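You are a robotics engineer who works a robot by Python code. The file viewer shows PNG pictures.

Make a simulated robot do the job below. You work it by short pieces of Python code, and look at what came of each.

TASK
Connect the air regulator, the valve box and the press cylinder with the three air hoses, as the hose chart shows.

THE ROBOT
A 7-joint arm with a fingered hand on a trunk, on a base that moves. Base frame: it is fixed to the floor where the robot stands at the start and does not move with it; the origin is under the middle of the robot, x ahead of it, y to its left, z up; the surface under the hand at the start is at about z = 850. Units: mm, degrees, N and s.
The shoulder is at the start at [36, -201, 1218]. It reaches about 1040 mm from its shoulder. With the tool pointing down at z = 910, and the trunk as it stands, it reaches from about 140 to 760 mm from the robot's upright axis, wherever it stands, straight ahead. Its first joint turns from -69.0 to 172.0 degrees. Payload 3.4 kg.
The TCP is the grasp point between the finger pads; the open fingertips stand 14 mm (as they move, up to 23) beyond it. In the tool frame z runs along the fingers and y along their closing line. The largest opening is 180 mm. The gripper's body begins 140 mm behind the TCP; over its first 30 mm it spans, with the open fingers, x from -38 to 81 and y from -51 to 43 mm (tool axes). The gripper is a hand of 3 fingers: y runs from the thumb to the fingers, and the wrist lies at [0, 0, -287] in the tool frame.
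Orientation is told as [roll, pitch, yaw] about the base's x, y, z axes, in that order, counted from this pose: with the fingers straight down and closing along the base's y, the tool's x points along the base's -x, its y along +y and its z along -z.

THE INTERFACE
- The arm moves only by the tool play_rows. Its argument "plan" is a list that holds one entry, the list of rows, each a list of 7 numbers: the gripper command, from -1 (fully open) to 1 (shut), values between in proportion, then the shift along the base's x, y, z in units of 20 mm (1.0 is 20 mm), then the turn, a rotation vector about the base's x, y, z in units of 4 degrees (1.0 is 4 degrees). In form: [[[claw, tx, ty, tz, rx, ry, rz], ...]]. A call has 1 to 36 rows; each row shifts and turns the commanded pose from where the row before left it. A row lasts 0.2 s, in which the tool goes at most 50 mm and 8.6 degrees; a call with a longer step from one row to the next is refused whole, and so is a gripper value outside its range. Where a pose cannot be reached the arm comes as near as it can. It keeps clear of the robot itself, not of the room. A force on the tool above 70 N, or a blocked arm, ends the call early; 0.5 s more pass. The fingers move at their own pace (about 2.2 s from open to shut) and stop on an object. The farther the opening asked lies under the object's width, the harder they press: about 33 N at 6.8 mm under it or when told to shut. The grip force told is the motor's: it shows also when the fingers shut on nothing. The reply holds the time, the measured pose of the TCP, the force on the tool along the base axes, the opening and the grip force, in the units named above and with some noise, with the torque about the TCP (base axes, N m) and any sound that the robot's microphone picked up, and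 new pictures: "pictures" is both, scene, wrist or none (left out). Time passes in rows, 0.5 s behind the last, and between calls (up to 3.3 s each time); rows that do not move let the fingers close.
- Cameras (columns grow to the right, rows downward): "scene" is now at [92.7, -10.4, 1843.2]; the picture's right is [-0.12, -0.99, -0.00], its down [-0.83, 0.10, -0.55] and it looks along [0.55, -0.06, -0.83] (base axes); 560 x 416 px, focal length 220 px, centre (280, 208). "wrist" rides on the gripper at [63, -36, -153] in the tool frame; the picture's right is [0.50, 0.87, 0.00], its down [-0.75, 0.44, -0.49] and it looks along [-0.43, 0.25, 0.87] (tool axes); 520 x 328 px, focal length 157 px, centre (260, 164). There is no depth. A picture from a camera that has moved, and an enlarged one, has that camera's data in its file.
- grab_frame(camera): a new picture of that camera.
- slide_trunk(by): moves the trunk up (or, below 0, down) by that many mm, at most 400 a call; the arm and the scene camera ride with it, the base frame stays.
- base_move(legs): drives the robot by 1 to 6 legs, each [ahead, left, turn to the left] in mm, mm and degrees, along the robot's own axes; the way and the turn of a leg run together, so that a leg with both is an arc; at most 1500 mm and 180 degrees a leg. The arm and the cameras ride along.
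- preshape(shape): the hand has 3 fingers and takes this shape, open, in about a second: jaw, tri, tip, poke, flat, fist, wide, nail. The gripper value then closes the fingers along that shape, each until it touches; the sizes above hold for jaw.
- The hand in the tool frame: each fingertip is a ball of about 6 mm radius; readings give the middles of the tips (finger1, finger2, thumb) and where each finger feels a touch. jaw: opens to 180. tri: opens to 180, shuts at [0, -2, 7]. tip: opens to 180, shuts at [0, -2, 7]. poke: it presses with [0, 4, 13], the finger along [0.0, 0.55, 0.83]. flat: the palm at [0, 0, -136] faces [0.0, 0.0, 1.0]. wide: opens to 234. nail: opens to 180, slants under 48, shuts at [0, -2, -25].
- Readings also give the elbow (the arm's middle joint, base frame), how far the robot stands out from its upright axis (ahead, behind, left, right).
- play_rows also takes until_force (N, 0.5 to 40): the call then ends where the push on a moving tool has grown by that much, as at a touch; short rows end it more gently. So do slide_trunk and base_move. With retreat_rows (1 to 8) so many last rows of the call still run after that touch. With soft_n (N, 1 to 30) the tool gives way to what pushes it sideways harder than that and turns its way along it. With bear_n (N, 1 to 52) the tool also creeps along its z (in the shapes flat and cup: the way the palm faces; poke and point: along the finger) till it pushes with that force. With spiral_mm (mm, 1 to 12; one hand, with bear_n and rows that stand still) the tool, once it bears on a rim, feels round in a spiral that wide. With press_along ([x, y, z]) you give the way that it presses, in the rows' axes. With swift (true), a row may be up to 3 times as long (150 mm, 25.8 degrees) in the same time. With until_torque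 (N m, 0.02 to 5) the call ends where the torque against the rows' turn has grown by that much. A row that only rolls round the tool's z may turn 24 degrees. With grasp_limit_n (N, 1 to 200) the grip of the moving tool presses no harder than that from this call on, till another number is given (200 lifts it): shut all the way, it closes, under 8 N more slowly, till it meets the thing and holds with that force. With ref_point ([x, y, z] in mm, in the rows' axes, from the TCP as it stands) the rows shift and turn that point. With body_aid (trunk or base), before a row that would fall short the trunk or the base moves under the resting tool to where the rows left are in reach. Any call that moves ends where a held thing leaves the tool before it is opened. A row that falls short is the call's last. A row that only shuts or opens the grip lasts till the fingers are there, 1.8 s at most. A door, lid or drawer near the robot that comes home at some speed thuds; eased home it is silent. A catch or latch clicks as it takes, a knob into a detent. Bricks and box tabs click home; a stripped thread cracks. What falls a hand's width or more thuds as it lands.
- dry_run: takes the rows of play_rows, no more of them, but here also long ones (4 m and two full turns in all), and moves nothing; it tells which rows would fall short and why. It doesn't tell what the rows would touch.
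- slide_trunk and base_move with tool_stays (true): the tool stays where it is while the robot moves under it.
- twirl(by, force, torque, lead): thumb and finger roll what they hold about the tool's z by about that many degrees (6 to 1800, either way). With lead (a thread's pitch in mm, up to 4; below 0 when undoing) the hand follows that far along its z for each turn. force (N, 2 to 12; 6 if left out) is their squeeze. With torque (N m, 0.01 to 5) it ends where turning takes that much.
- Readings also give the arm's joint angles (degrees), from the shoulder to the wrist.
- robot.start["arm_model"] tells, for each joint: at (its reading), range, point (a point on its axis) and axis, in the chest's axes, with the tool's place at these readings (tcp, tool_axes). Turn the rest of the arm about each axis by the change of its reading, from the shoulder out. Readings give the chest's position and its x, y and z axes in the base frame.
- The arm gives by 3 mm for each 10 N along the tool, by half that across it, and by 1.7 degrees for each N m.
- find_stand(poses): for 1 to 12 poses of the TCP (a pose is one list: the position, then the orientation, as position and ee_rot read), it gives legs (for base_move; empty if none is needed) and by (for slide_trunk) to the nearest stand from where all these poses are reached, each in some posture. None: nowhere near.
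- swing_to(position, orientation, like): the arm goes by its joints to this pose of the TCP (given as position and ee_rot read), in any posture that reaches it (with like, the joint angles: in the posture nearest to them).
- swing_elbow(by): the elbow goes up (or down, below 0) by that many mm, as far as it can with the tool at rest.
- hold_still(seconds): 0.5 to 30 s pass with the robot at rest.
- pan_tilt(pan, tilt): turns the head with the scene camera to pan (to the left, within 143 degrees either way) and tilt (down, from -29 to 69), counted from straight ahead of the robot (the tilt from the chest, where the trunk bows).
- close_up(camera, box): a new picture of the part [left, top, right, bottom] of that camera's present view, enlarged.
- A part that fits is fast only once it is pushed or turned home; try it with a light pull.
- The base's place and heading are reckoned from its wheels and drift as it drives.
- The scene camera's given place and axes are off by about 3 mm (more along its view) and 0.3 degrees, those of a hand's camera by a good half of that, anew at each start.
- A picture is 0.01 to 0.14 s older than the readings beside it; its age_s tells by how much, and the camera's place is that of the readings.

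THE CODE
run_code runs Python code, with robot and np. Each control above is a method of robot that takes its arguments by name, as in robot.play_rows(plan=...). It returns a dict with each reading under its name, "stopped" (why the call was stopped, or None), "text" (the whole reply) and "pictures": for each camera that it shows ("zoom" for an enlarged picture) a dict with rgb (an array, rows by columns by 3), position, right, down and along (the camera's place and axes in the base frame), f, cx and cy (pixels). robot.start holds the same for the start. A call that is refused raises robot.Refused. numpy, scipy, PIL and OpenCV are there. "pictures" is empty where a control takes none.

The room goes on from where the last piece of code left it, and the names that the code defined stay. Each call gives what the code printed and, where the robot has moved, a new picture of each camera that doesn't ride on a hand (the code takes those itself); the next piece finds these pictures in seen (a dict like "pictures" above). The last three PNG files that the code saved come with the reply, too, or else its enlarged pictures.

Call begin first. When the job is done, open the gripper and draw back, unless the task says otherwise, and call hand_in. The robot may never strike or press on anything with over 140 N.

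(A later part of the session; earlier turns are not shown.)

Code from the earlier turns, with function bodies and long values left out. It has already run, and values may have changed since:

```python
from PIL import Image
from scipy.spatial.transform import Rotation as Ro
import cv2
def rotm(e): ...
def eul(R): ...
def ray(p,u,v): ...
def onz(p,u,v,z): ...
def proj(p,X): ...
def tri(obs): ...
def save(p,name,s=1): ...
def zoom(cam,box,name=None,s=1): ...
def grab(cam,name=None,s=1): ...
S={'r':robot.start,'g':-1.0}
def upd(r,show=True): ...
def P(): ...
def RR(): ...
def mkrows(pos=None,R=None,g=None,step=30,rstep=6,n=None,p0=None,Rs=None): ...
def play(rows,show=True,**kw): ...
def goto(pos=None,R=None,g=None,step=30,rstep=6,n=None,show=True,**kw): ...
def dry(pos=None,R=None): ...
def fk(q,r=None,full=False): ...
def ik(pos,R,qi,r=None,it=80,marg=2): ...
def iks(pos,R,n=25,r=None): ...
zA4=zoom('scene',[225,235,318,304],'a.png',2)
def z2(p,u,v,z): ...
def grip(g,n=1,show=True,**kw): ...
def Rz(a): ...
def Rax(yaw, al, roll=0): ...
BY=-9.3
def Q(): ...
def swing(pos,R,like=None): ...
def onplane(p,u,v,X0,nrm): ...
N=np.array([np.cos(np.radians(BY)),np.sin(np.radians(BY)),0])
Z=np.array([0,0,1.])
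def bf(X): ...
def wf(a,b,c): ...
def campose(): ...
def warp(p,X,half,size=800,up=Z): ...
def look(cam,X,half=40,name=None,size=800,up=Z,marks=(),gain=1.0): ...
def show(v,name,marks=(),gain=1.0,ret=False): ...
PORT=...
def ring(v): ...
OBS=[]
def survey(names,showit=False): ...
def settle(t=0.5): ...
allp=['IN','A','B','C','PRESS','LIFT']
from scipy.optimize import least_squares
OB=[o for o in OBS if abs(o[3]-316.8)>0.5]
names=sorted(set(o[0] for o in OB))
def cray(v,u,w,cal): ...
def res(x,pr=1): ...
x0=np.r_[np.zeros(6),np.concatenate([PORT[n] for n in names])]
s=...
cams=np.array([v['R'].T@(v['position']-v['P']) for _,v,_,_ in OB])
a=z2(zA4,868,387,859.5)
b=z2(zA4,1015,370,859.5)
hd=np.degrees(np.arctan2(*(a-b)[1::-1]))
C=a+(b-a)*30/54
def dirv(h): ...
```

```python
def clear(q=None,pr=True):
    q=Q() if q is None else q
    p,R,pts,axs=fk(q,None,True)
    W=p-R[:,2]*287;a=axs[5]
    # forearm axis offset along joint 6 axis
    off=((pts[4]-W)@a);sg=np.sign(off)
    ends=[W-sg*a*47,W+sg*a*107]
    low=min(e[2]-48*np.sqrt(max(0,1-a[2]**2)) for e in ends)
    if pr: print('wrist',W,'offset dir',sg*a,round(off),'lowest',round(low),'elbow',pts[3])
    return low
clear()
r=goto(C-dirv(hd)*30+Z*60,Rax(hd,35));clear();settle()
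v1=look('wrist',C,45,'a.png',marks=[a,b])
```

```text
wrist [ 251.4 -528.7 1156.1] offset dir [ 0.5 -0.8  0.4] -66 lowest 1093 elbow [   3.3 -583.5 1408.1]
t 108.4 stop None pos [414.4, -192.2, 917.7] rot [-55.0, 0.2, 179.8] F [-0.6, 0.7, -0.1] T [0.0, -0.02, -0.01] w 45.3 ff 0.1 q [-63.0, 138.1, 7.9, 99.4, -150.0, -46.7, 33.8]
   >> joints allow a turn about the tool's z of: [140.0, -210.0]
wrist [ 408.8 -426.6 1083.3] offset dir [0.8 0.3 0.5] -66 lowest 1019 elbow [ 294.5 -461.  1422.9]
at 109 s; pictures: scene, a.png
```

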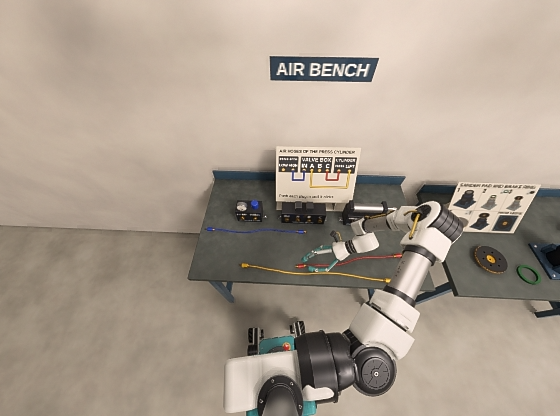

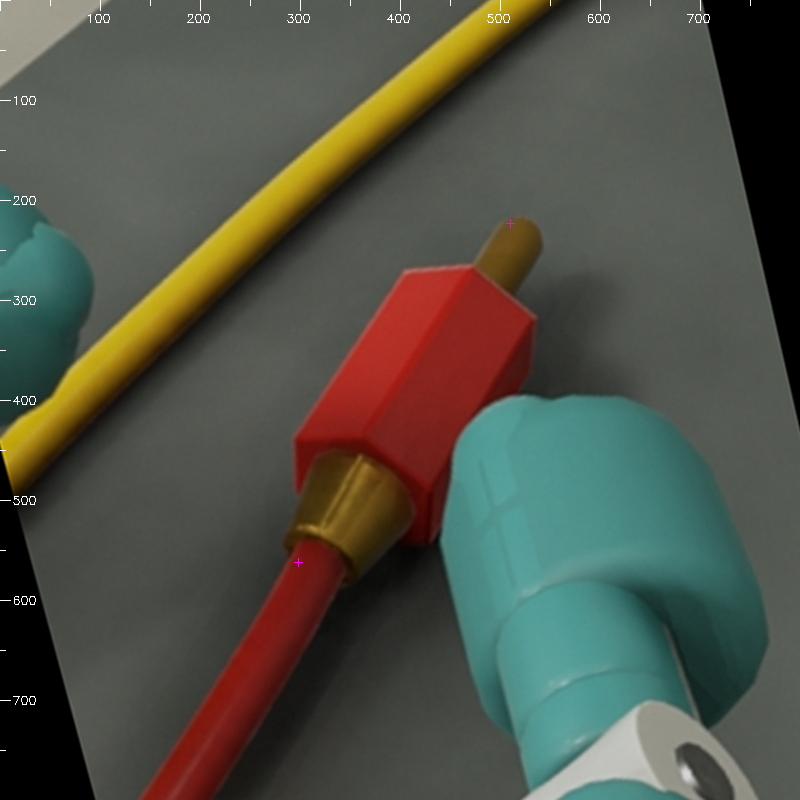

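```python
r=goto(C+dirv(hd)*25+Z*55-np.array([30,0,0]),Rax(hd,50,-40),g=0.0);settle()
v2=look('wrist',C,40,'a.png',marks=[a,b])
v3=look('scene',C,50,'b.png',marks=[a,b])
```

```text
t 111.1 stop None pos [380.5, -134.4, 914.5] rot [-33.1, 24.3, -147.2] F [0.4, -0.1, 0.5] T [0.03, 0.01, 0.01] w 88.6 ff 0.2 q [-55.9, 144.9, 13.0, 118.1, -157.4, -19.7, 8.3]
   >> joints allow a turn about the tool's z of: [170.0, -180.0]
at 112 s; pictures: scene, a.png, b.png
```

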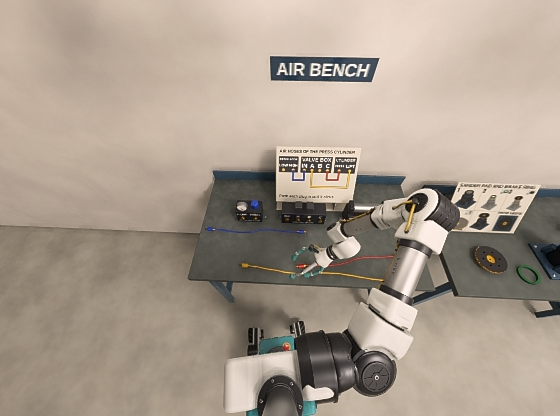

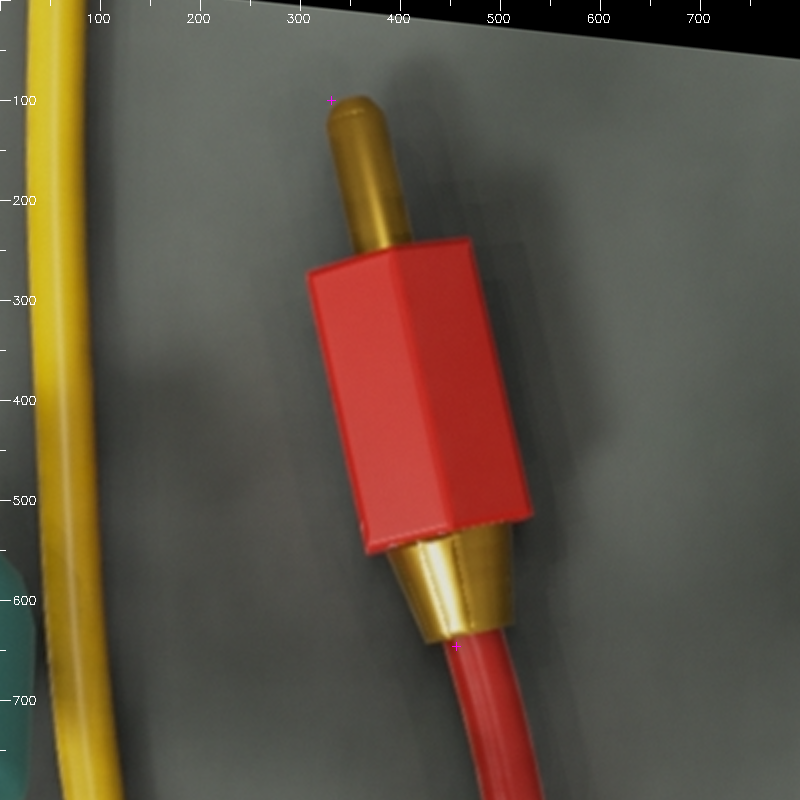

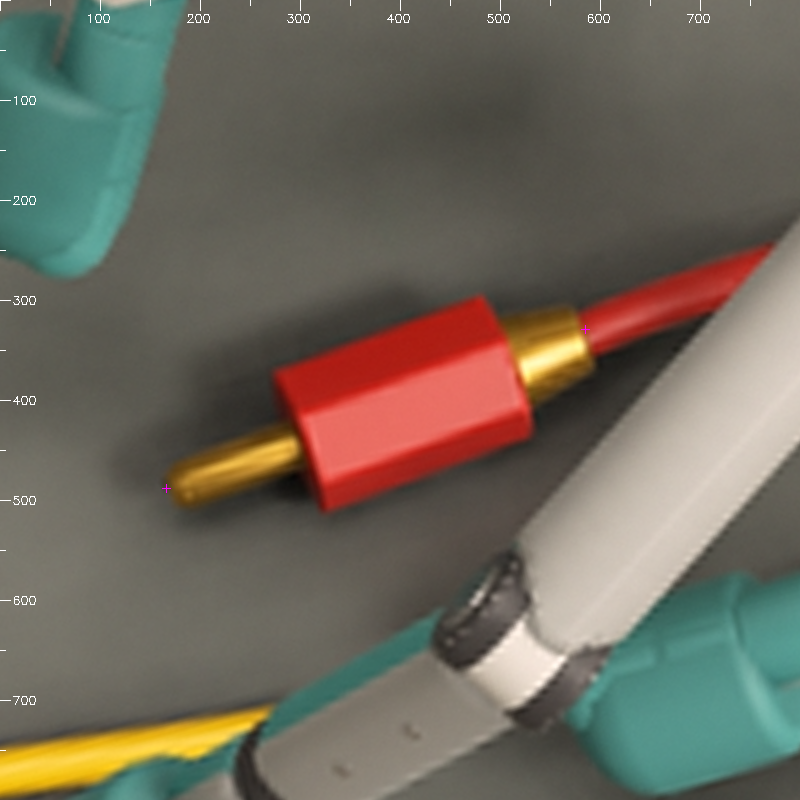

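```python
def plugR(h,pit,roll): # x along plug, z up
    return Rz(h)@Ro.from_euler('y',-pit,degrees=True).as_matrix()@Ro.from_euler('x',roll,degrees=True).as_matrix()
def vert(x,k,end,Rc,Lb):
    # k: corner index, 0 = top, positive to the right (seen from behind)
    an=np.radians(60*k)
    return x[:3]+plugR(*x[3:6])@np.array([end*Lb/2,-Rc*np.sin(an),Rc*np.cos(an)])
pts=[(v1,-1,1,405,270),(v1,0,1,473,265),(v1,1,1,535,320),(v1,-2,-1,297,488),(v1,-1,-1,295,440),(v1,0,-1,365,440),(v1,1,-1,432,495),(v1,2,-1,430,543),
(v2,-1,1,307,273),(v2,0,1,392,249),(v2,1,1,471,238),(v2,-1,-1,364,543),(v2,0,-1,450,524),(v2,1,-1,533,514)]
def rs(x): return np.concatenate([proj(v,vert(x,k,e,x[6],x[7]))-[u,w] for v,k,e,u,w in pts])
s=least_squares(rs,np.r_[C,90,0,0,10,28]);print(s.x,np.abs(s.fun).max())
xr=s.x;ax=plugR(*xr[3:6])[:,0]
def onaxis(v,u,w,c,ax):
    o,d=ray(v,u,w);A=np.c_[ax,-d];t=np.linalg.lstsq(A,o-c,rcond=None)[0];return t[0],np.linalg.norm(A@t-(o-c))
print('tip',onaxis(v2,353,100,xr[:3],ax),onaxis(v1,522,228,xr[:3],ax),onaxis(v3,168,490,xr[:3],ax),'ferr',onaxis(v2,470,636,xr[:3],ax))
print('nipple dia',58*np.linalg.norm(xr[:3]+ax*22-v2['position'])/v2['f'],'hose',58*np.linalg.norm(xr[:3]-ax*28-v2['position'])/v2['f'])
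```

```text
[ 413.4 -160.2  859.5   89.2    2.5    2.     9.5   27.2] 6.066084686335614
tip (np.float64(30.31496167519566), np.float64(0.17891974462936025)) (np.float64(29.72225237409813), np.float64(0.22428819838545633)) (np.float64(30.955914458268246), np.float64(2.8953025402965764)) ferr (np.float64(-24.746479807642334), np.float64(0.05483587380404058))
nipple dia 5.867422674132324 hose 5.806871612923548
at 112 s; pictures: none, as the robot has not moved
```

```python
def gw(w): return 1-w/88.9   # gripper value for a small opening
def tcp_for(C,h,al,r,s=-7,zc=857.2,roll=0):
    R=Rax(h,al,0);M=np.array([C[0],C[1],zc])+dirv(h)*s
    return M-R@np.array([0,r/2,7]),Rax(h,al,roll)
def tips(): return np.array([P()+RR()@np.array(t) for t in S['r']['fingertips']])
C=xr[:3].copy();hd=xr[3];AL=35
p,R=tcp_for(C,hd,AL,23)
r=goto(p+Z*45,R,g=gw(34))
r=goto(p+Z*10,R);settle();print(r['fingertips'],tips()-C);clear()
v=look('wrist',C,45,'a.png',marks=[C,C+ax*30])
```

```text
t 113.8 stop None pos [412.0, -165.6, 914.4] rot [-54.7, 0.0, 179.2] F [-0.2, 0.4, 0.5] T [0.0, -0.03, 0.0] w 34.7 ff 0.1 q [-63.7, 139.6, 9.6, 101.7, -147.4, -43.0, 33.0]
   >> joints allow a turn about the tool's z of: [140.0, -210.0]
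t 114.4 stop None pos [414.7, -165.6, 901.5] rot [-54.7, 0.0, 179.2] F [-0.3, -0.1, 1.5] T [0.02, -0.02, 0.0] w 34.7 ff 0.1 q [-66.4, 140.5, 9.9, 99.6, -145.7, -43.8, 31.0]
   >> out of reach, approached as far as the arm can: row 1 (row 1: joint 1 at its end (1 is at the shoulder); short by 3.0 mm and 0.0 degrees)
   >> joints allow a turn about the tool's z of: [140.0, -200.0]
[[20.8, 11.8, 6.5], [-19.7, 12.7, 6.1], [-0.3, -23.6, 6.7]] [[ 21.9  -7.4  28.3]
 [-18.6  -7.7  27.8]
 [  1.1  13.5  57.1]]
wrist [ 406.8 -398.8 1069.9] offset dir [0.9 0.3 0.4] -66 lowest 1007 elbow [ 309.6 -445.9 1412.9]
at 115 s; pictures: scene, a.png
```

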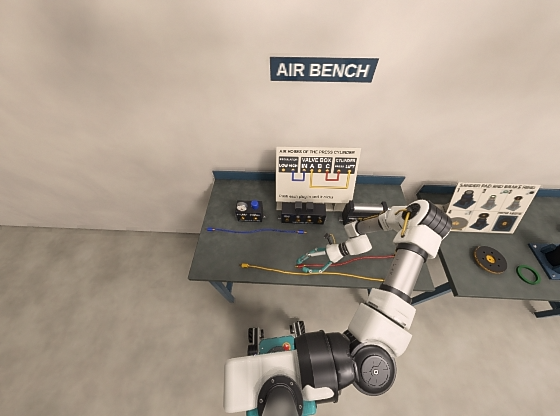

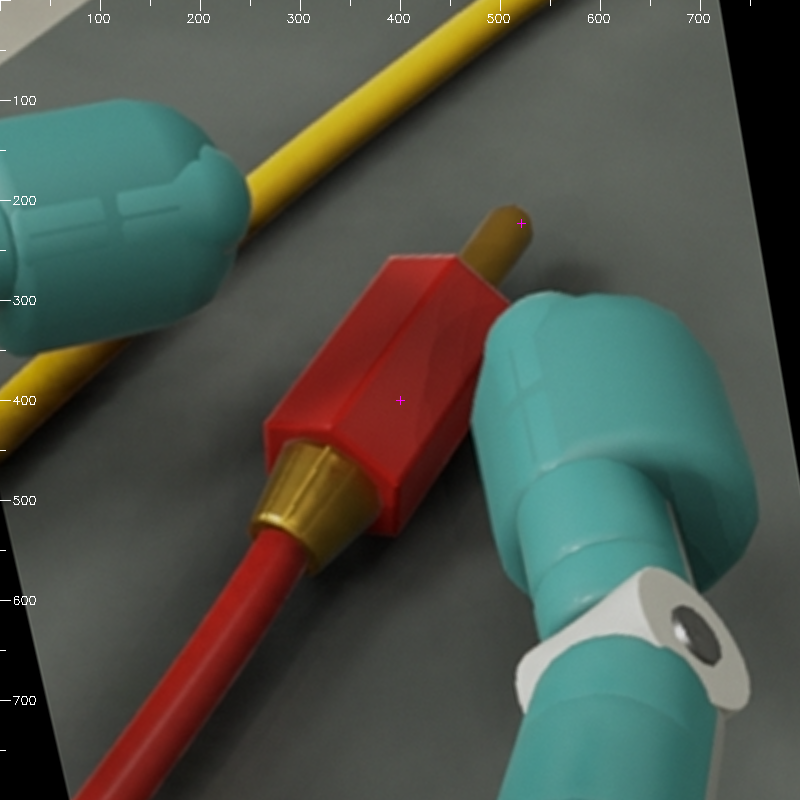

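```python
r=goto(P()+Z*20)
r=upd(robot.swing_elbow(by=-150));clear()
dry(p,R)
```

```text
t 115.8 stop None pos [413.0, -165.4, 921.1] rot [-54.7, 0.0, 179.2] F [0.7, 0.0, -0.2] T [0.01, -0.02, 0.02] w 34.7 ff 0.1 q [-62.7, 140.8, 8.1, 102.0, -145.4, -43.8, 31.8]
   >> joints allow a turn about the tool's z of: [140.0, -210.0]
t 116.9 stop None pos [412.8, -165.5, 921.1] rot [-54.7, 0.0, 179.2] F [0.8, 0.6, 0.1] T [-0.02, 0.01, -0.01] w 34.7 ff 0.1 q [-62.7, 132.1, 16.5, 105.1, -161.7, -38.2, 44.8]
   >> out of reach, approached as far as the arm can: row 1
wrist [ 405.7 -399.2 1089.9] offset dir [0.7 0.4 0.6] -66 lowest 1024 elbow [ 271.5 -486.6 1413.4]
would fall short: row 5, 6, 7, 8, 9, 10 (row 5: joint 1 at its end (1 is at the shoulder); short by 5.0 mm and 0.0 degrees; another posture of the arm reaches the last pose; with body_aid the robot looks for a place from which the rows are in reach)
fingertips at the last pose, as now bent (base frame): [[434.0, -168.0, 857.0], [393.0, -168.0, 857.0], [414.0, -147.0, 887.0]]
at 117 s; pictures: scene
```

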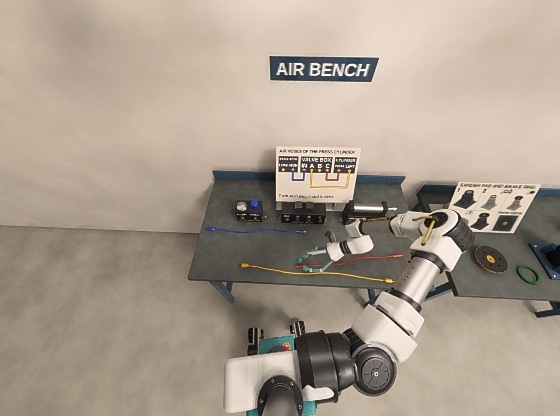

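```python
r=goto(P()+Z*130)
o=iks(p+Z*170,R,40)
for a_ in o[:14]: print('   ',round(a_[0]),a_[1],a_[2])
print()
o=iks(p,R,40)
for a_ in o[:14]: print('   ',round(a_[0]),a_[1],a_[2])
```

```text
t 118.6 stop None pos [413.2, -165.7, 1052.8] rot [-54.5, 0.0, 179.2] F [-0.3, 0.3, 0.0] T [-0.03, -0.01, 0.02] w 34.7 ff 0.0 q [-38.6, 140.4, 2.3, 112.9, -152.9, -46.0, 48.0]
   >> joints allow a turn about the tool's z of: [130.0, -230.0]
    38 [ 10.5  60.7 -14.1 105.8 -66.9  75.8 -72.7] [  87.1 -537.4 1135.1]
    38 [ 10.1  59.3 -12.6 105.7 -68.   77.2 -72.1] [  87.  -533.1 1127.7]
    38 [ 12.6  65.1 -19.9 106.2 -62.9  71.3 -75. ] [  88.  -550.4 1160.5]
    38 [ 13.7  66.6 -22.2 106.3 -61.5  69.8 -75.8] [  88.7 -554.3 1169.2]
    38 [ 13.7  66.7 -22.3 106.3 -61.4  69.7 -75.9] [  88.7 -554.6 1169.9]
    37 [ 17.   70.  -28.3 106.7 -58.2  66.4 -78. ] [  90.8 -562.4 1190.2]
    37 [ 17.9  70.7 -29.8 106.7 -57.4  65.6 -78.5] [  91.3 -564.  1194.7]
    37 [ 18.1  70.8 -30.1 106.8 -57.3  65.6 -78.5] [  91.5 -564.2 1195.3]
    36 [ 31.3  76.7 -48.8 107.6 -50.2  59.3 -83.6] [  98.  -575.  1236.3]
    36 [  9.7  57.7 -10.9 105.7 -69.3  78.8 -71.5] [  87.1 -527.8 1119.1]
    36 [ 50.1  79.7 -71.3 108.4 -44.6  55.2 -87.8] [ 104.3 -579.3 1265.5]
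    35 [ 56.3  80.1 -78.5 108.6 -43.1  54.3 -89. ] [ 106.1 -580.  1272.7]
    35 [ 66.6  80.6 -90.1 109.  -40.9  52.9 -90.8] [ 108.8 -580.6 1283.4]
    33 [  9.1  54.7  -7.8 105.5 -71.7  81.9 -70.3] [  87.8 -517.1 1103.3]

    52 [ 13.1  61.3 -40.5  91.9 -60.2  59.7 -96.7] [  90.7 -533.2 1129. ]
    51 [ 19.2  64.6 -50.6  92.5 -54.6  55.6 -99.6] [ 101.8 -542.7 1150.7]
    51 [  21.7   65.6  -54.4   92.8  -52.6   54.2 -100.7] [ 105.8 -545.5 1158.3]
    50 [  39.7   69.7  -79.7   94.4  -40.5   47.2 -108.2] [ 130.1 -555.8 1199. ]
    48 [  51.1   70.5  -94.6   95.5  -33.7   44.1 -112.8] [ 143.4 -558.  1219. ]
    47 [  6.   54.3 -25.9  91.1 -69.7  67.8 -92.7] [  73.9 -509.8 1089.8]
    38 [  2.   45.8 -13.3  90.6 -79.3  77.1 -90.1] [  61.1 -476.1 1049.5]
    38 [  2.   45.6 -13.   90.6 -79.4  77.3 -90.1] [  60.9 -475.4 1048.7]
    38 [  62.6   70.3 -109.5   96.8  -26.6   41.3 -118. ] [ 157.1 -558.2 1238.4]
    32 [  0.9  40.3  -6.6  90.4 -84.9  83.  -89.3] [  56.6 -451.5 1026.6]
    32 [ 14.9  64.9 -36.6 112.3 112.1 -55.8 105.7] [  92.4 -546.1 1153.3]
    32 [ 59.1  71.6 -89.8 110.2 132.3 -41.3  93.2] [ 152.3 -561.  1242.7]
    31 [  4.7  56.9 -20.9 112.7 104.3 -65.1 109.2] [  68.7 -521.6 1104.9]
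    29 [ -1.5  37.8  -1.6 113.   91.  -85.8 111.9] [  43.9 -440.2 1016.5]
at 119 s; pictures: scene
```

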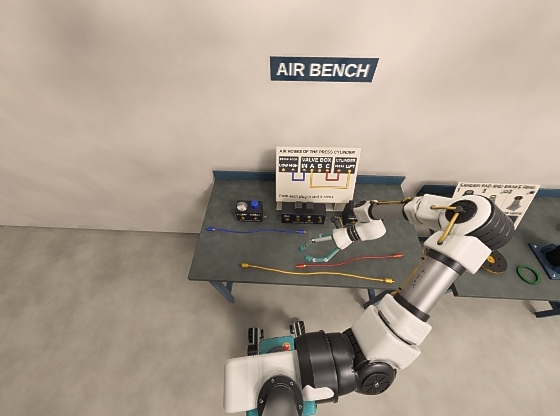

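```python
r=swing(p+Z*190,R,[45,79,-66,109,-45,55,-87]);clear()
dry(p,R)
```

```text
t 122.9 stop None pos [413.7, -166.5, 1060.9] rot [-55.1, 0.0, 179.0] F [-0.3, -0.2, 0.5] T [-0.02, -0.01, 0.02] w 34.4 ff 0.1 q [46.2, 80.2, -63.6, 109.9, -46.0, 57.1, -83.9]
wrist [ 405.2 -400.7 1227.8] offset dir [ 0.1 -0.6 -0.8] -66 lowest 1113 elbow [  97.5 -581.2 1264.7]
every row is in reach
fingertips at the last pose, as now bent (base frame): [[434.0, -168.0, 857.0], [393.0, -167.0, 857.0], [414.0, -147.0, 886.0]]
at 123 s; pictures: scene
```

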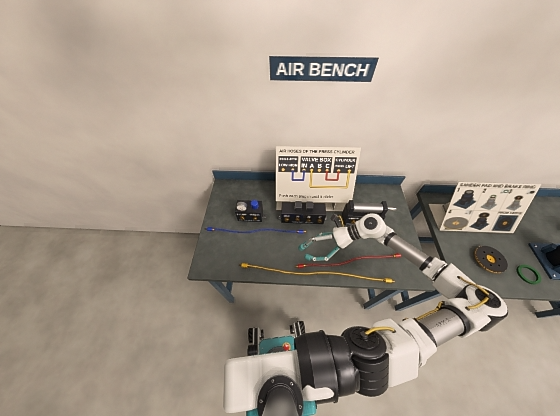

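```python
r=goto(p+Z*50,R);r=goto(p+Z*14,R);settle();print(tips()-C);clear()
v=look('wrist',C,45,'a.png',marks=[C+ax*30]+[np.array([vert(xr,k,1,9.7,27.6),vert(xr,k,-1,9.7,27.6)]) for k in (-1,0,1,2)]+list(tips()))
```

```text
t 124.6 stop None pos [413.2, -168.3, 920.2] rot [-55.0, -0.3, 179.1] F [0.2, -0.1, -0.1] T [0.0, 0.01, -0.03] w 34.4 ff 0.1 q [34.7, 72.7, -67.5, 99.8, -46.4, 50.9, -99.1]
   >> joints allow a turn about the tool's z of: [300.0, -80.0]
t 125.6 stop None pos [412.8, -165.3, 884.6] rot [-54.9, 0.3, 179.3] F [0.1, 0.7, -0.5] T [-0.01, 0.03, -0.01] w 34.4 ff 0.1 q [32.1, 69.9, -68.0, 96.2, -46.3, 49.6, -103.0]
   >> joints allow a turn about the tool's z of: [300.0, -70.0]
[[ 20.5  -6.7  11.6]
 [-20.   -7.1  10.9]
 [ -0.5  14.1  40.4]]
wrist [ 405.6 -399.8 1051.4] offset dir [-0.2 -0.6 -0.8] -66 lowest 937 elbow [ 114.8 -557.5 1190. ]
at 126 s; pictures: scene, a.png
```

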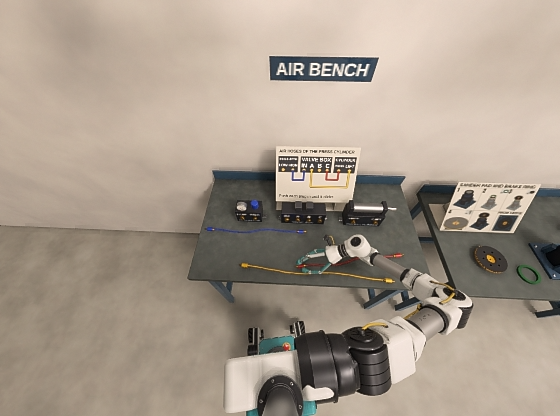

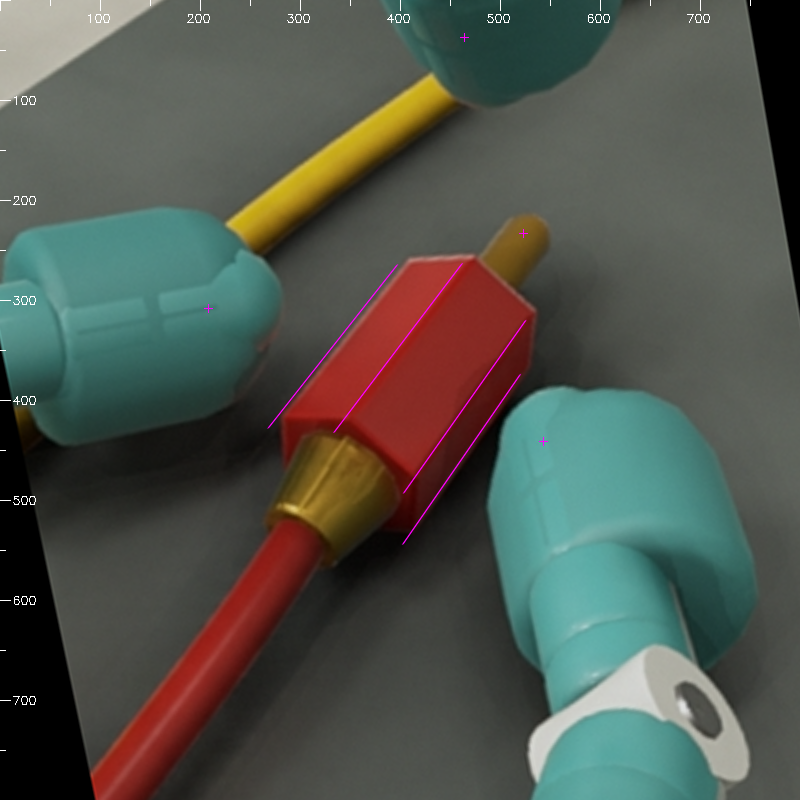

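```python
r=goto(p-Z*3,R,step=2,until_force=2);print(tips()-C)
r=grip(gw(26),3);print(r['fingertips'],tips()-C)
v=look('wrist',C,45,'a.png')
```

```text
t 128.7 stop stopped in row 9: the force on the tool changed by as much as was asked; the commanded pose now lies on the row's line, as far along as the tool got pos [414.0, -165.2, 869.8] rot [-55.0, -0.2, 179.2] F [0.8, -0.2, 1.7] T [-0.04, 0.0, 0.0] w 33.5 ff 0.1 q [31.3, 68.5, -68.1, 94.2, -46.2, 49.8, -104.1]
   >> touch: [[20.2, 14.9, 12.2], [-19.0, 14.4, 14.8], -]
   >> joints allow a turn about the tool's z of: [310.0, -70.0]
   >> stopped in row 9: the force on the tool changed by as much as was asked; the commanded pose now lies on the row's line, as far along as the tool got
[[ 20.9  -5.4  -3.1]
 [-19.8  -5.4  -2.8]
 [  0.6  14.   25.8]]
t 130.0 stop None pos [412.3, -165.4, 870.3] rot [-55.0, -0.2, 179.2] F [-0.2, 0.6, 0.5] T [-0.01, 0.01, 0.01] w 27.1 ff 0.0 q [31.2, 68.6, -68.1, 94.4, -46.2, 49.8, -104.1]
   >> mean force: [-0.02, -0.22, 0.51]
   >> joints allow a turn about the tool's z of: [310.0, -70.0]
[[18.3, 9.7, 7.9], [-18.2, 9.6, 8.3], [0.8, -19.7, 6.8]] [[ 17.2  -4.5  -1.7]
 [-19.3  -3.6  -1.7]
 [ -0.   11.7  23.1]]
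at 130 s; pictures: scene, a.png
```

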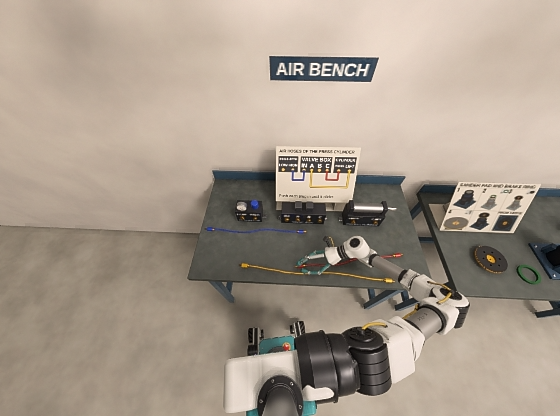

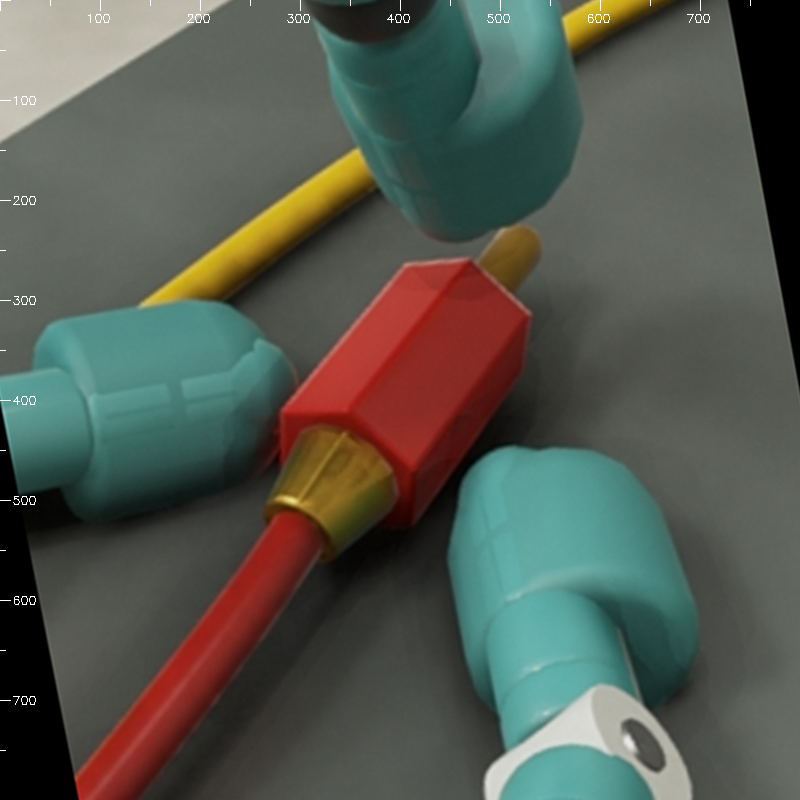

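```python
def step(d=(0,0,0),rv=(0,0,0),n=1,g=None,still=0,show=True,**kw):
    g=S['g'] if g is None else g
    rows=[[float(g)]+[float(x)/n/20 for x in d]+[float(x)/n/4 for x in rv]]*n+[[float(g),0,0,0,0,0,0]]*still
    return play(rows,show,**kw)
r=step(-dirv(hd)*3-Z*1.2,still=2)
r=grip(1.0,3);print(r['fingertips'],tips()-C)
v=look('wrist',C,45,'a.png')
```

```text
t 130.7 stop None pos [412.8, -167.7, 869.7] rot [-55.1, -0.1, 179.2] F [-0.9, -0.1, 0.3] T [0.0, 0.03, -0.02] w 26.5 ff 0.1 q [31.0, 68.7, -68.0, 94.1, -45.9, 50.0, -104.6]
   >> mean force: [0.15, -0.36, 0.34]
   >> joints allow a turn about the tool's z of: [310.0, -70.0]
t 132.6 stop stopped in row 3: the held thing left the tool; the commanded pose is now the measured one pos [413.3, -163.7, 882.0] rot [-55.9, 0.1, 179.5] F [-1.0, 1.2, 12.5] T [-0.03, 0.06, 0.0] w 0.6 ff 4.7 q [31.3, 69.0, -67.4, 94.7, -45.2, 50.6, -104.4]
   >> mean force: [0.11, 0.47, 3.0]
   >> joints allow a turn about the tool's z of: [310.0, -70.0]
   >> stopped in row 3: the held thing left the tool; the commanded pose is now the measured one
[[-7.8, -19.5, -4.8], [2.8, -8.2, -0.3], [-0.3, 12.1, -3.7]] [[ -7.9   3.5  41.3]
 [  2.7   0.8  29.5]
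 [ -0.5 -13.3  14.6]]
at 133 s; pictures: scene, a.png
```

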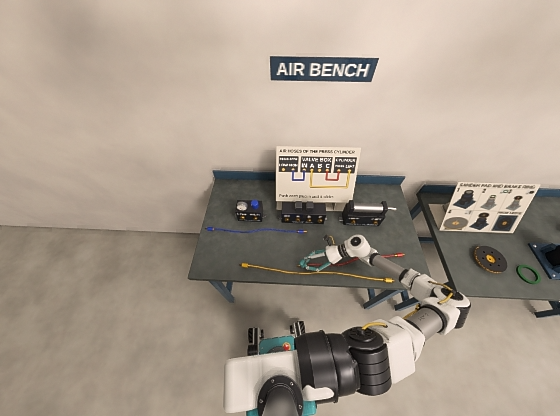

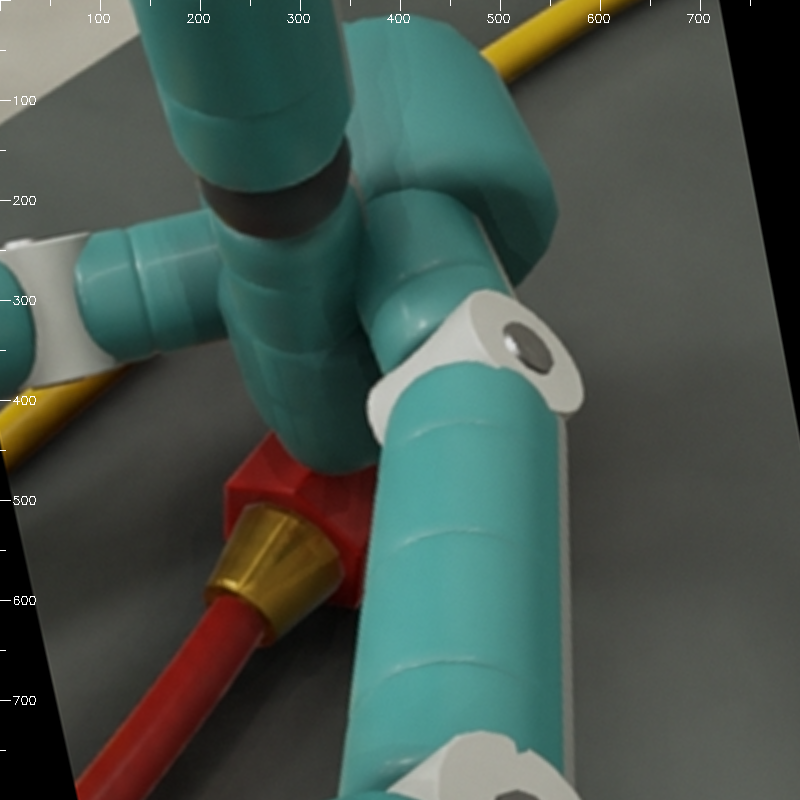

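```python
r=step(Z*15,n=2,g=gw(45),still=3)
r=goto(P()+Z*25);settle();print(r['fingertips'])
v=look('wrist',C,45,'a.png')
```

```text
t 133.7 stop None pos [413.9, -165.8, 892.2] rot [-55.7, 0.0, 179.3] F [0.6, -0.2, 0.6] T [0.01, 0.04, 0.01] w 44.7 ff 0.0 q [31.9, 70.1, -67.1, 96.4, -45.8, 50.5, -102.8]
   >> mean force: [0.3, -0.05, 0.35]
   >> joints allow a turn about the tool's z of: [290.0, -70.0]
t 134.6 stop None pos [413.4, -166.9, 918.0] rot [-55.6, 0.0, 179.3] F [-0.3, 0.0, 0.3] T [0.02, 0.0, -0.04] w 44.8 ff 0.0 q [33.2, 71.9, -66.2, 99.0, -46.2, 51.2, -100.0]
   >> joints allow a turn about the tool's z of: [300.0, -80.0]
[[24.3, 13.5, 6.7], [-26.1, 14.2, 7.2], [-0.4, -29.2, 6.6]]
at 135 s; pictures: scene, a.png
```

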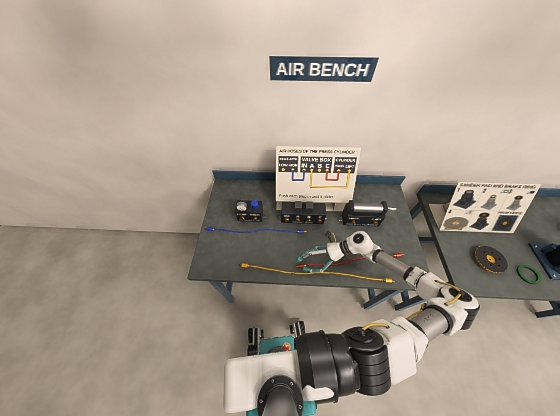

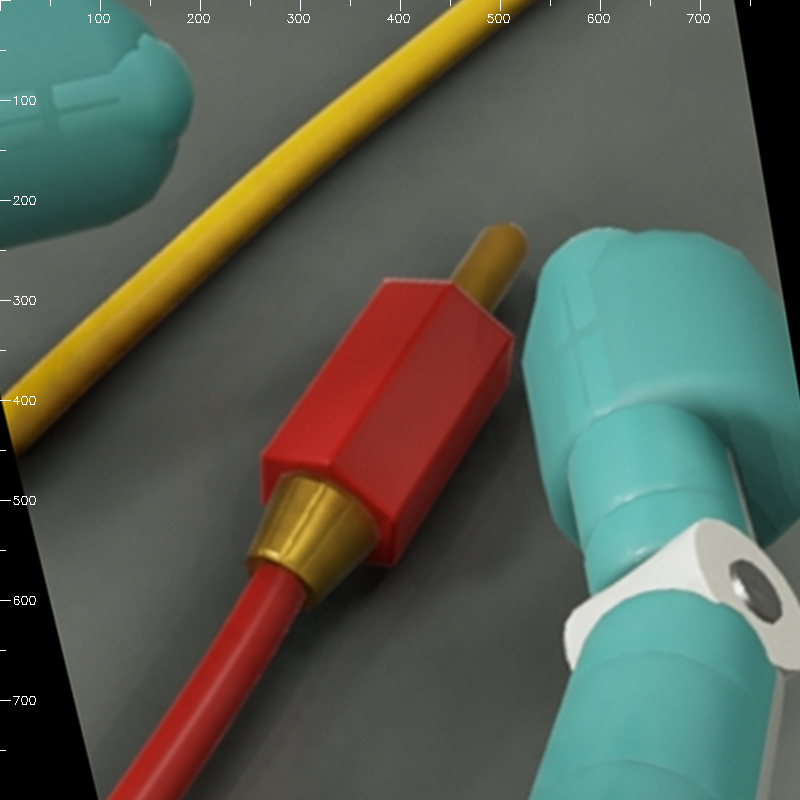

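```python
RC,LB=9.7,27.6
def fitplug(v,pts,x0,table=True):
    def rs(x):
        e=np.concatenate([proj(v,vert(x,k,en,RC,LB))-[u,w] for k,en,u,w in pts])
        if table: e=np.r_[e,(x[2]-859.5)*20,x[4]*2]
        return e
    s=least_squares(rs,x0);print('plug',s.x,'res',np.abs(s.fun).max().round(1));return s.x
xr=fitplug(v,[(-1,1,385,279),(0,1,453,283),(1,1,514,338),(-1,-1,263,458),(0,-1,328,468),(1,-1,397,520),(2,-1,391,567)],xr[:6])
C=xr[:3].copy();hd=xr[3]
def straddle(C,hd,AL,s=-8,roll=0,w=30):
    r_=w/2+6.4
    p,R=tcp_for(C,hd,AL,r_,s=s,roll=roll)
    goto(p+Z*25,R,g=gw(w),show=False);step(still=2,show=False)
    goto(p+Z*6,R,show=False);step(still=1,show=False)
    r=goto(p-Z*4,R,step=2,until_force=2);print(tips()-C)
    return r
straddle(C,hd,33)
for w_ in (25,21.5):
    r=grip(gw(w_),3,grasp_limit_n=8);print(r['fingertips'],(tips()-C).tolist())
v=look('wrist',C,45,'a.png')
```

```text
plug [ 413.6 -163.3  859.5   89.9    1.     3.5] res 3.5
t 139.9 stop stopped in row 6: the force on the tool changed by as much as was asked; the commanded pose now lies on the row's line, as far along as the tool got pos [414.5, -169.5, 870.2] rot [-56.8, -0.2, -179.9] F [0.2, 0.5, 0.4] T [-0.03, 0.05, -0.03] w 30.6 ff 0.0 q [29.8, 67.5, -66.4, 92.0, -44.4, 52.5, -107.0]
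   >> touch: [[26.1, 18.8, 6.9], -, -]
   >> joints allow a turn about the tool's z of: [310.0, -70.0]
   >> stopped in row 6: the force on the tool changed by as much as was asked; the commanded pose now lies on the row's line, as far along as the tool got
[[ 20.   -6.7  -3. ]
 [-18.2  -5.8  -1.3]
 [  1.4  11.7  24.9]]
t 141.3 stop None pos [414.7, -169.6, 870.1] rot [-57.1, -0.2, -179.9] F [-0.5, 0.3, -0.2] T [0.01, 0.0, 0.01] w 24.9 ff 0.0 q [29.7, 67.6, -66.3, 92.0, -44.3, 52.5, -107.2]
   >> mean force: [-0.11, 0.22, 0.28]
   >> joints allow a turn about the tool's z of: [310.0, -70.0]
[[17.5, 9.7, 8.3], [-16.9, 9.9, 8.2], [0.3, -19.4, 7.1]] [[18.537451380346056, -4.581120399397349, -2.101568105774618], [-15.862347064609992, -4.833756604634942, -2.095095532872847], [1.3993155187873185, 10.187823076449632, 23.04306567159415]]
t 142.4 stop None pos [414.7, -169.7, 869.9] rot [-57.1, -0.2, -179.9] F [0.3, 0.4, 0.1] T [-0.01, -0.02, -0.01] w 21.0 ff 0.0 q [29.6, 67.5, -66.3, 92.0, -44.3, 52.5, -107.2]
   >> mean force: [-0.12, 0.0, -0.32]
   >> joints allow a turn about the tool's z of: [310.0, -70.0]
[[15.4, 9.0, 8.1], [-15.0, 9.7, 8.2], [-0.7, -16.6, 6.9]] [[16.439527619776015, -4.472483505415511, -1.5978731851554357], [-13.961964974301452, -4.821804753364177, -2.1338048207052225], [0.39444358815291025, 8.39725423731332, 20.60426925316642]]
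at 142 s; pictures: scene, a.png
```

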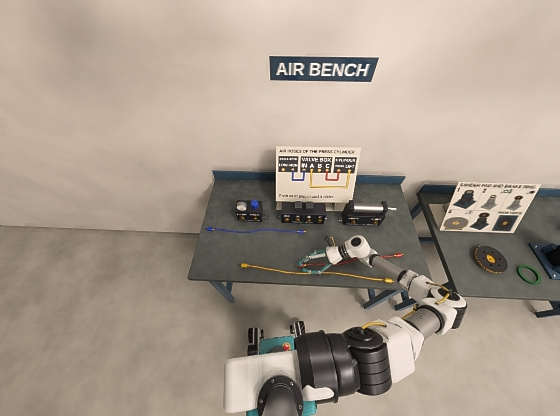

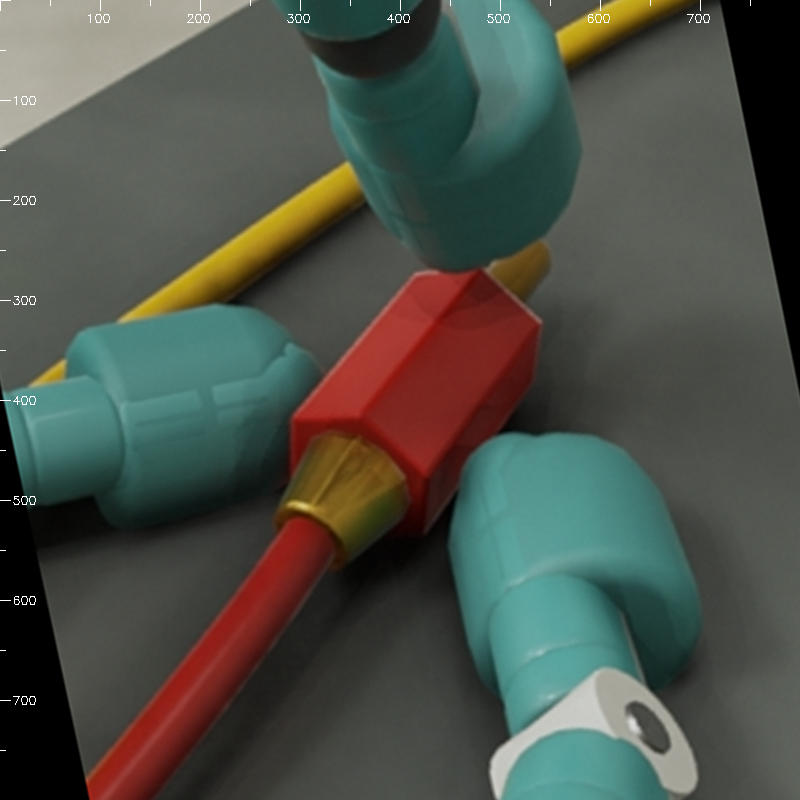

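```python
def st():
    print('tips',S['r']['fingertips'],'rel',np.round(tips()-C,1).tolist())
r=grip(gw(17.5),3,grasp_limit_n=8);st()
v=look('wrist',C,45,'a.png')
```

```text
t 143.7 stop None pos [414.7, -169.6, 869.7] rot [-57.1, -0.2, -179.9] F [-0.4, -0.3, 0.1] T [0.0, -0.01, 0.04] w 19.3 ff 6.3 q [29.6, 67.5, -66.3, 92.0, -44.3, 52.5, -107.2]
   >> mean force: [0.05, 0.02, -0.19]
   >> touch: [[9.2, 5.6, 7.1], [-9.4, 6.4, 7.2], -]
   >> joints allow a turn about the tool's z of: [310.0, -70.0]
tips [[13.8, 5.5, 6.9], [-13.7, 6.2, 7.2], [-0.2, -11.9, 5.2]] rel [[14.9, -3.5, 1.8], [-12.7, -3.7, 1.1], [0.9, 4.5, 17.4]]
at 144 s; pictures: scene, a.png
```

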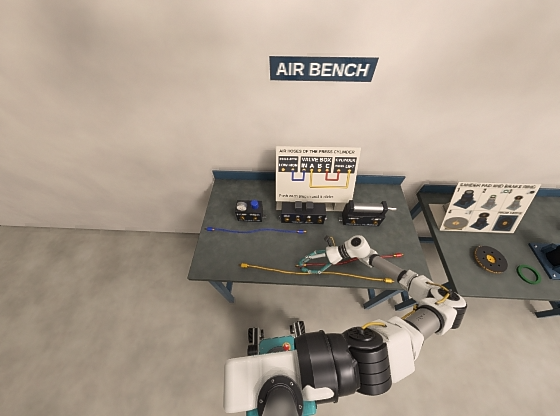

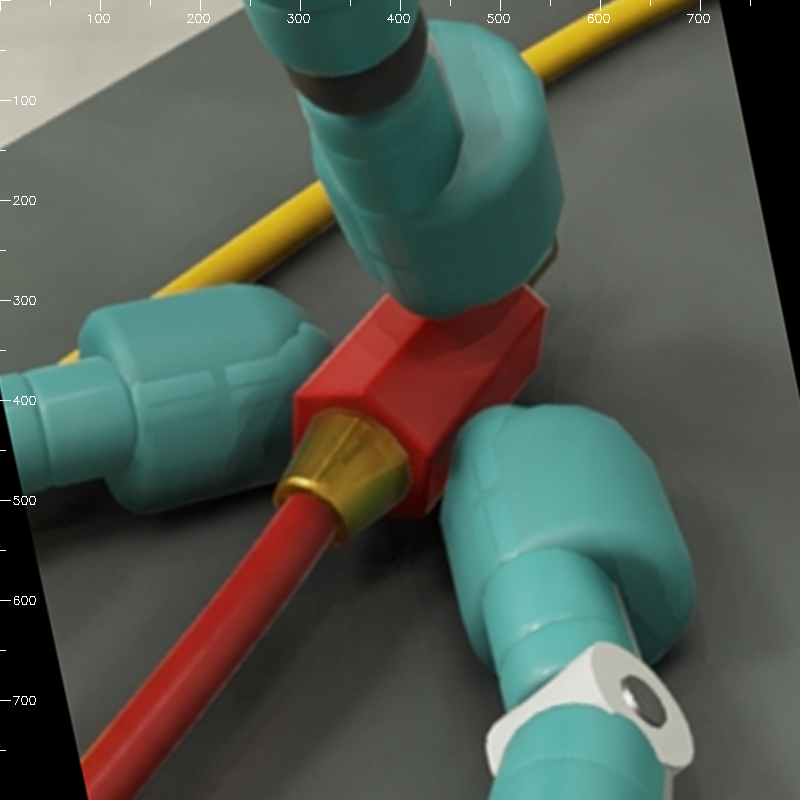

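```python
r=step(Z*12,n=4,still=3);st()
v=look('wrist',C+Z*12,45,'a.png')
v=look('scene',C+Z*12,50,'b.png')
```

```text
t 145.7 stop stopped in row 7: the held thing left the tool; the commanded pose is now the measured one pos [415.4, -170.4, 881.1] rot [-57.1, -0.2, -179.9] F [0.4, 0.3, 0.5] T [0.03, 0.01, -0.02] w 17.1 ff 0.1 q [30.1, 68.6, -65.9, 93.4, -44.4, 52.7, -106.0]
   >> mean force: [0.12, -0.07, -0.15]
   >> joints allow a turn about the tool's z of: [310.0, -70.0]
   >> stopped in row 7: the held thing left the tool; the commanded pose is now the measured one
tips [[12.4, 7.2, 7.1], [-13.4, 9.0, 8.0], [-0.1, -15.1, 7.0]] rel [[14.1, -5.0, 11.7], [-11.7, -5.3, 9.8], [1.7, 7.0, 30.5]]
at 146 s; pictures: scene, a.png, b.png
```

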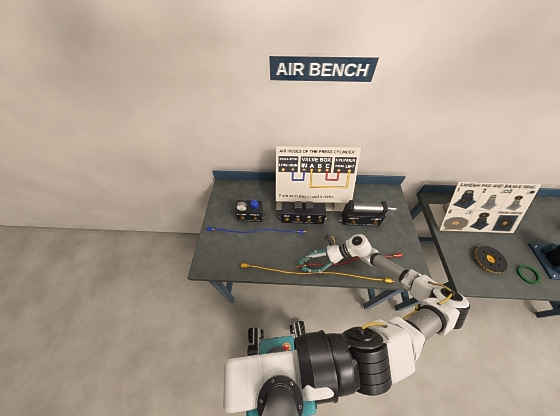

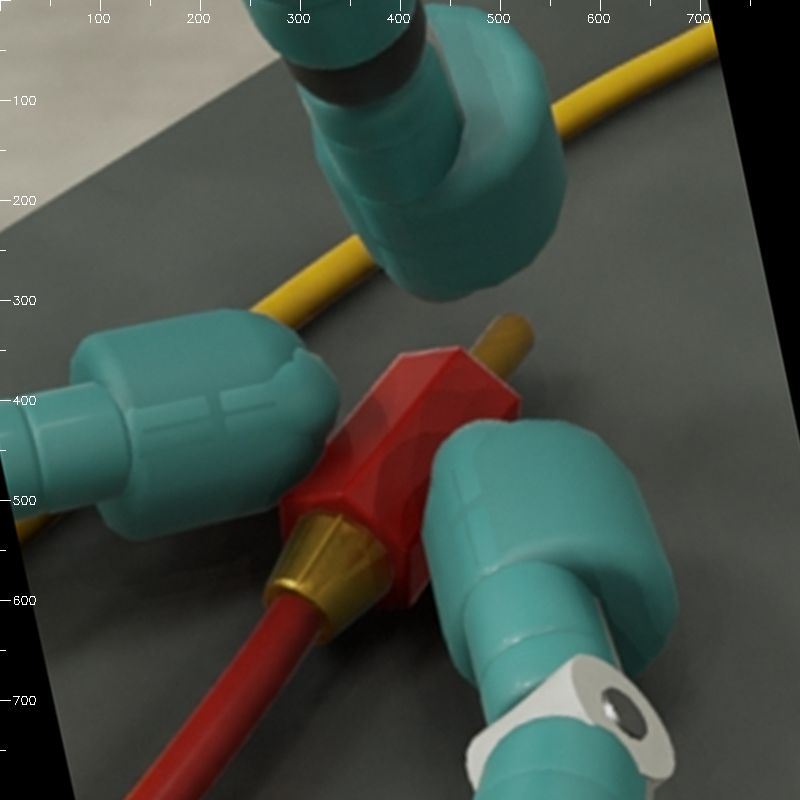

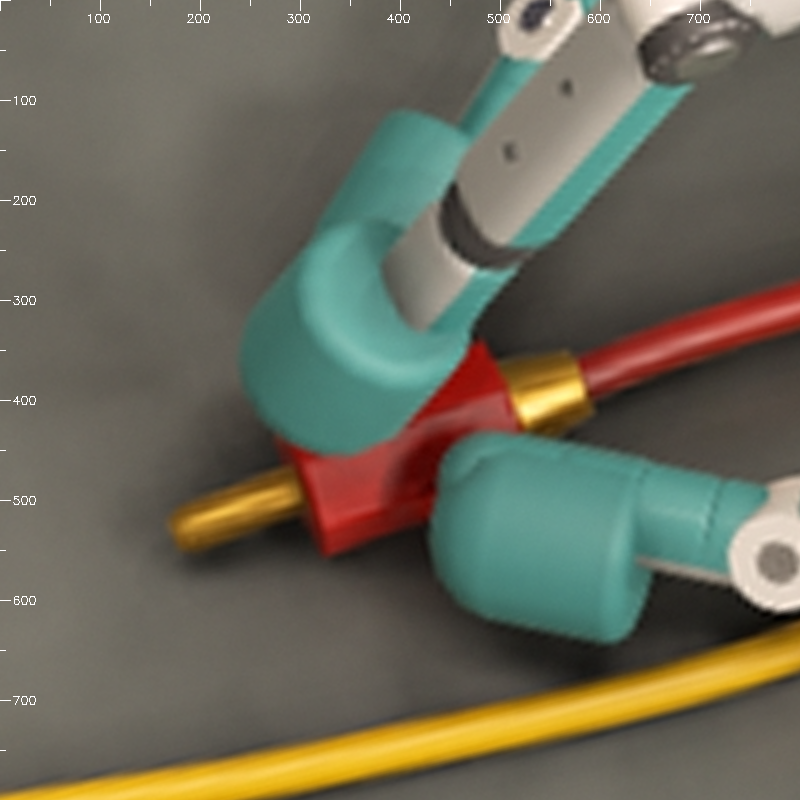

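```python
r=step(Z*15,n=2,g=gw(40),still=3,show=False)
v=look('wrist',C,45,'a.png',marks=[np.array([vert(xr,k,1,RC,LB),vert(xr,k,-1,RC,LB)]) for k in (-1,0,1,2)])
def brief(r=None):
    r=r or S['r']
    t=[l for l in r['text'].split('\n') if l.startswith('touch') or l.startswith('mean force') or 'sound' in l or 'heard' in l]
    print('t',r['time'],'P',bf(P()),'w',r['width'],'ff',r['finger_force'],'tips',r['fingertips'],t,r['stopped'] or '')
def montage(ims,name,cols=3):
    ims=list(ims)
    while len(ims)%cols: ims.append(np.zeros_like(ims[0]))
    Image.fromarray(np.vstack([np.hstack(ims[i:i+cols]) for i in range(0,len(ims),cols)])).save(name)
print(S['r'].keys())
```

```text
dict_keys(['stopped', 'text', 'time', 'position', 'ee_rot', 'wrist_force', 'mean force', 'wrist_torque', 'width', 'finger_force', 'shape', 'fingertips', 'joint angles', 'elbow', "joints allow a turn about the tool's z of", 'trunk travel left (down, up)', 'robot x, y, heading', 'stands out', 'chest position', 'chest axes', 'head pan, tilt', 'pictures'])
at 147 s; pictures: scene, a.png
```

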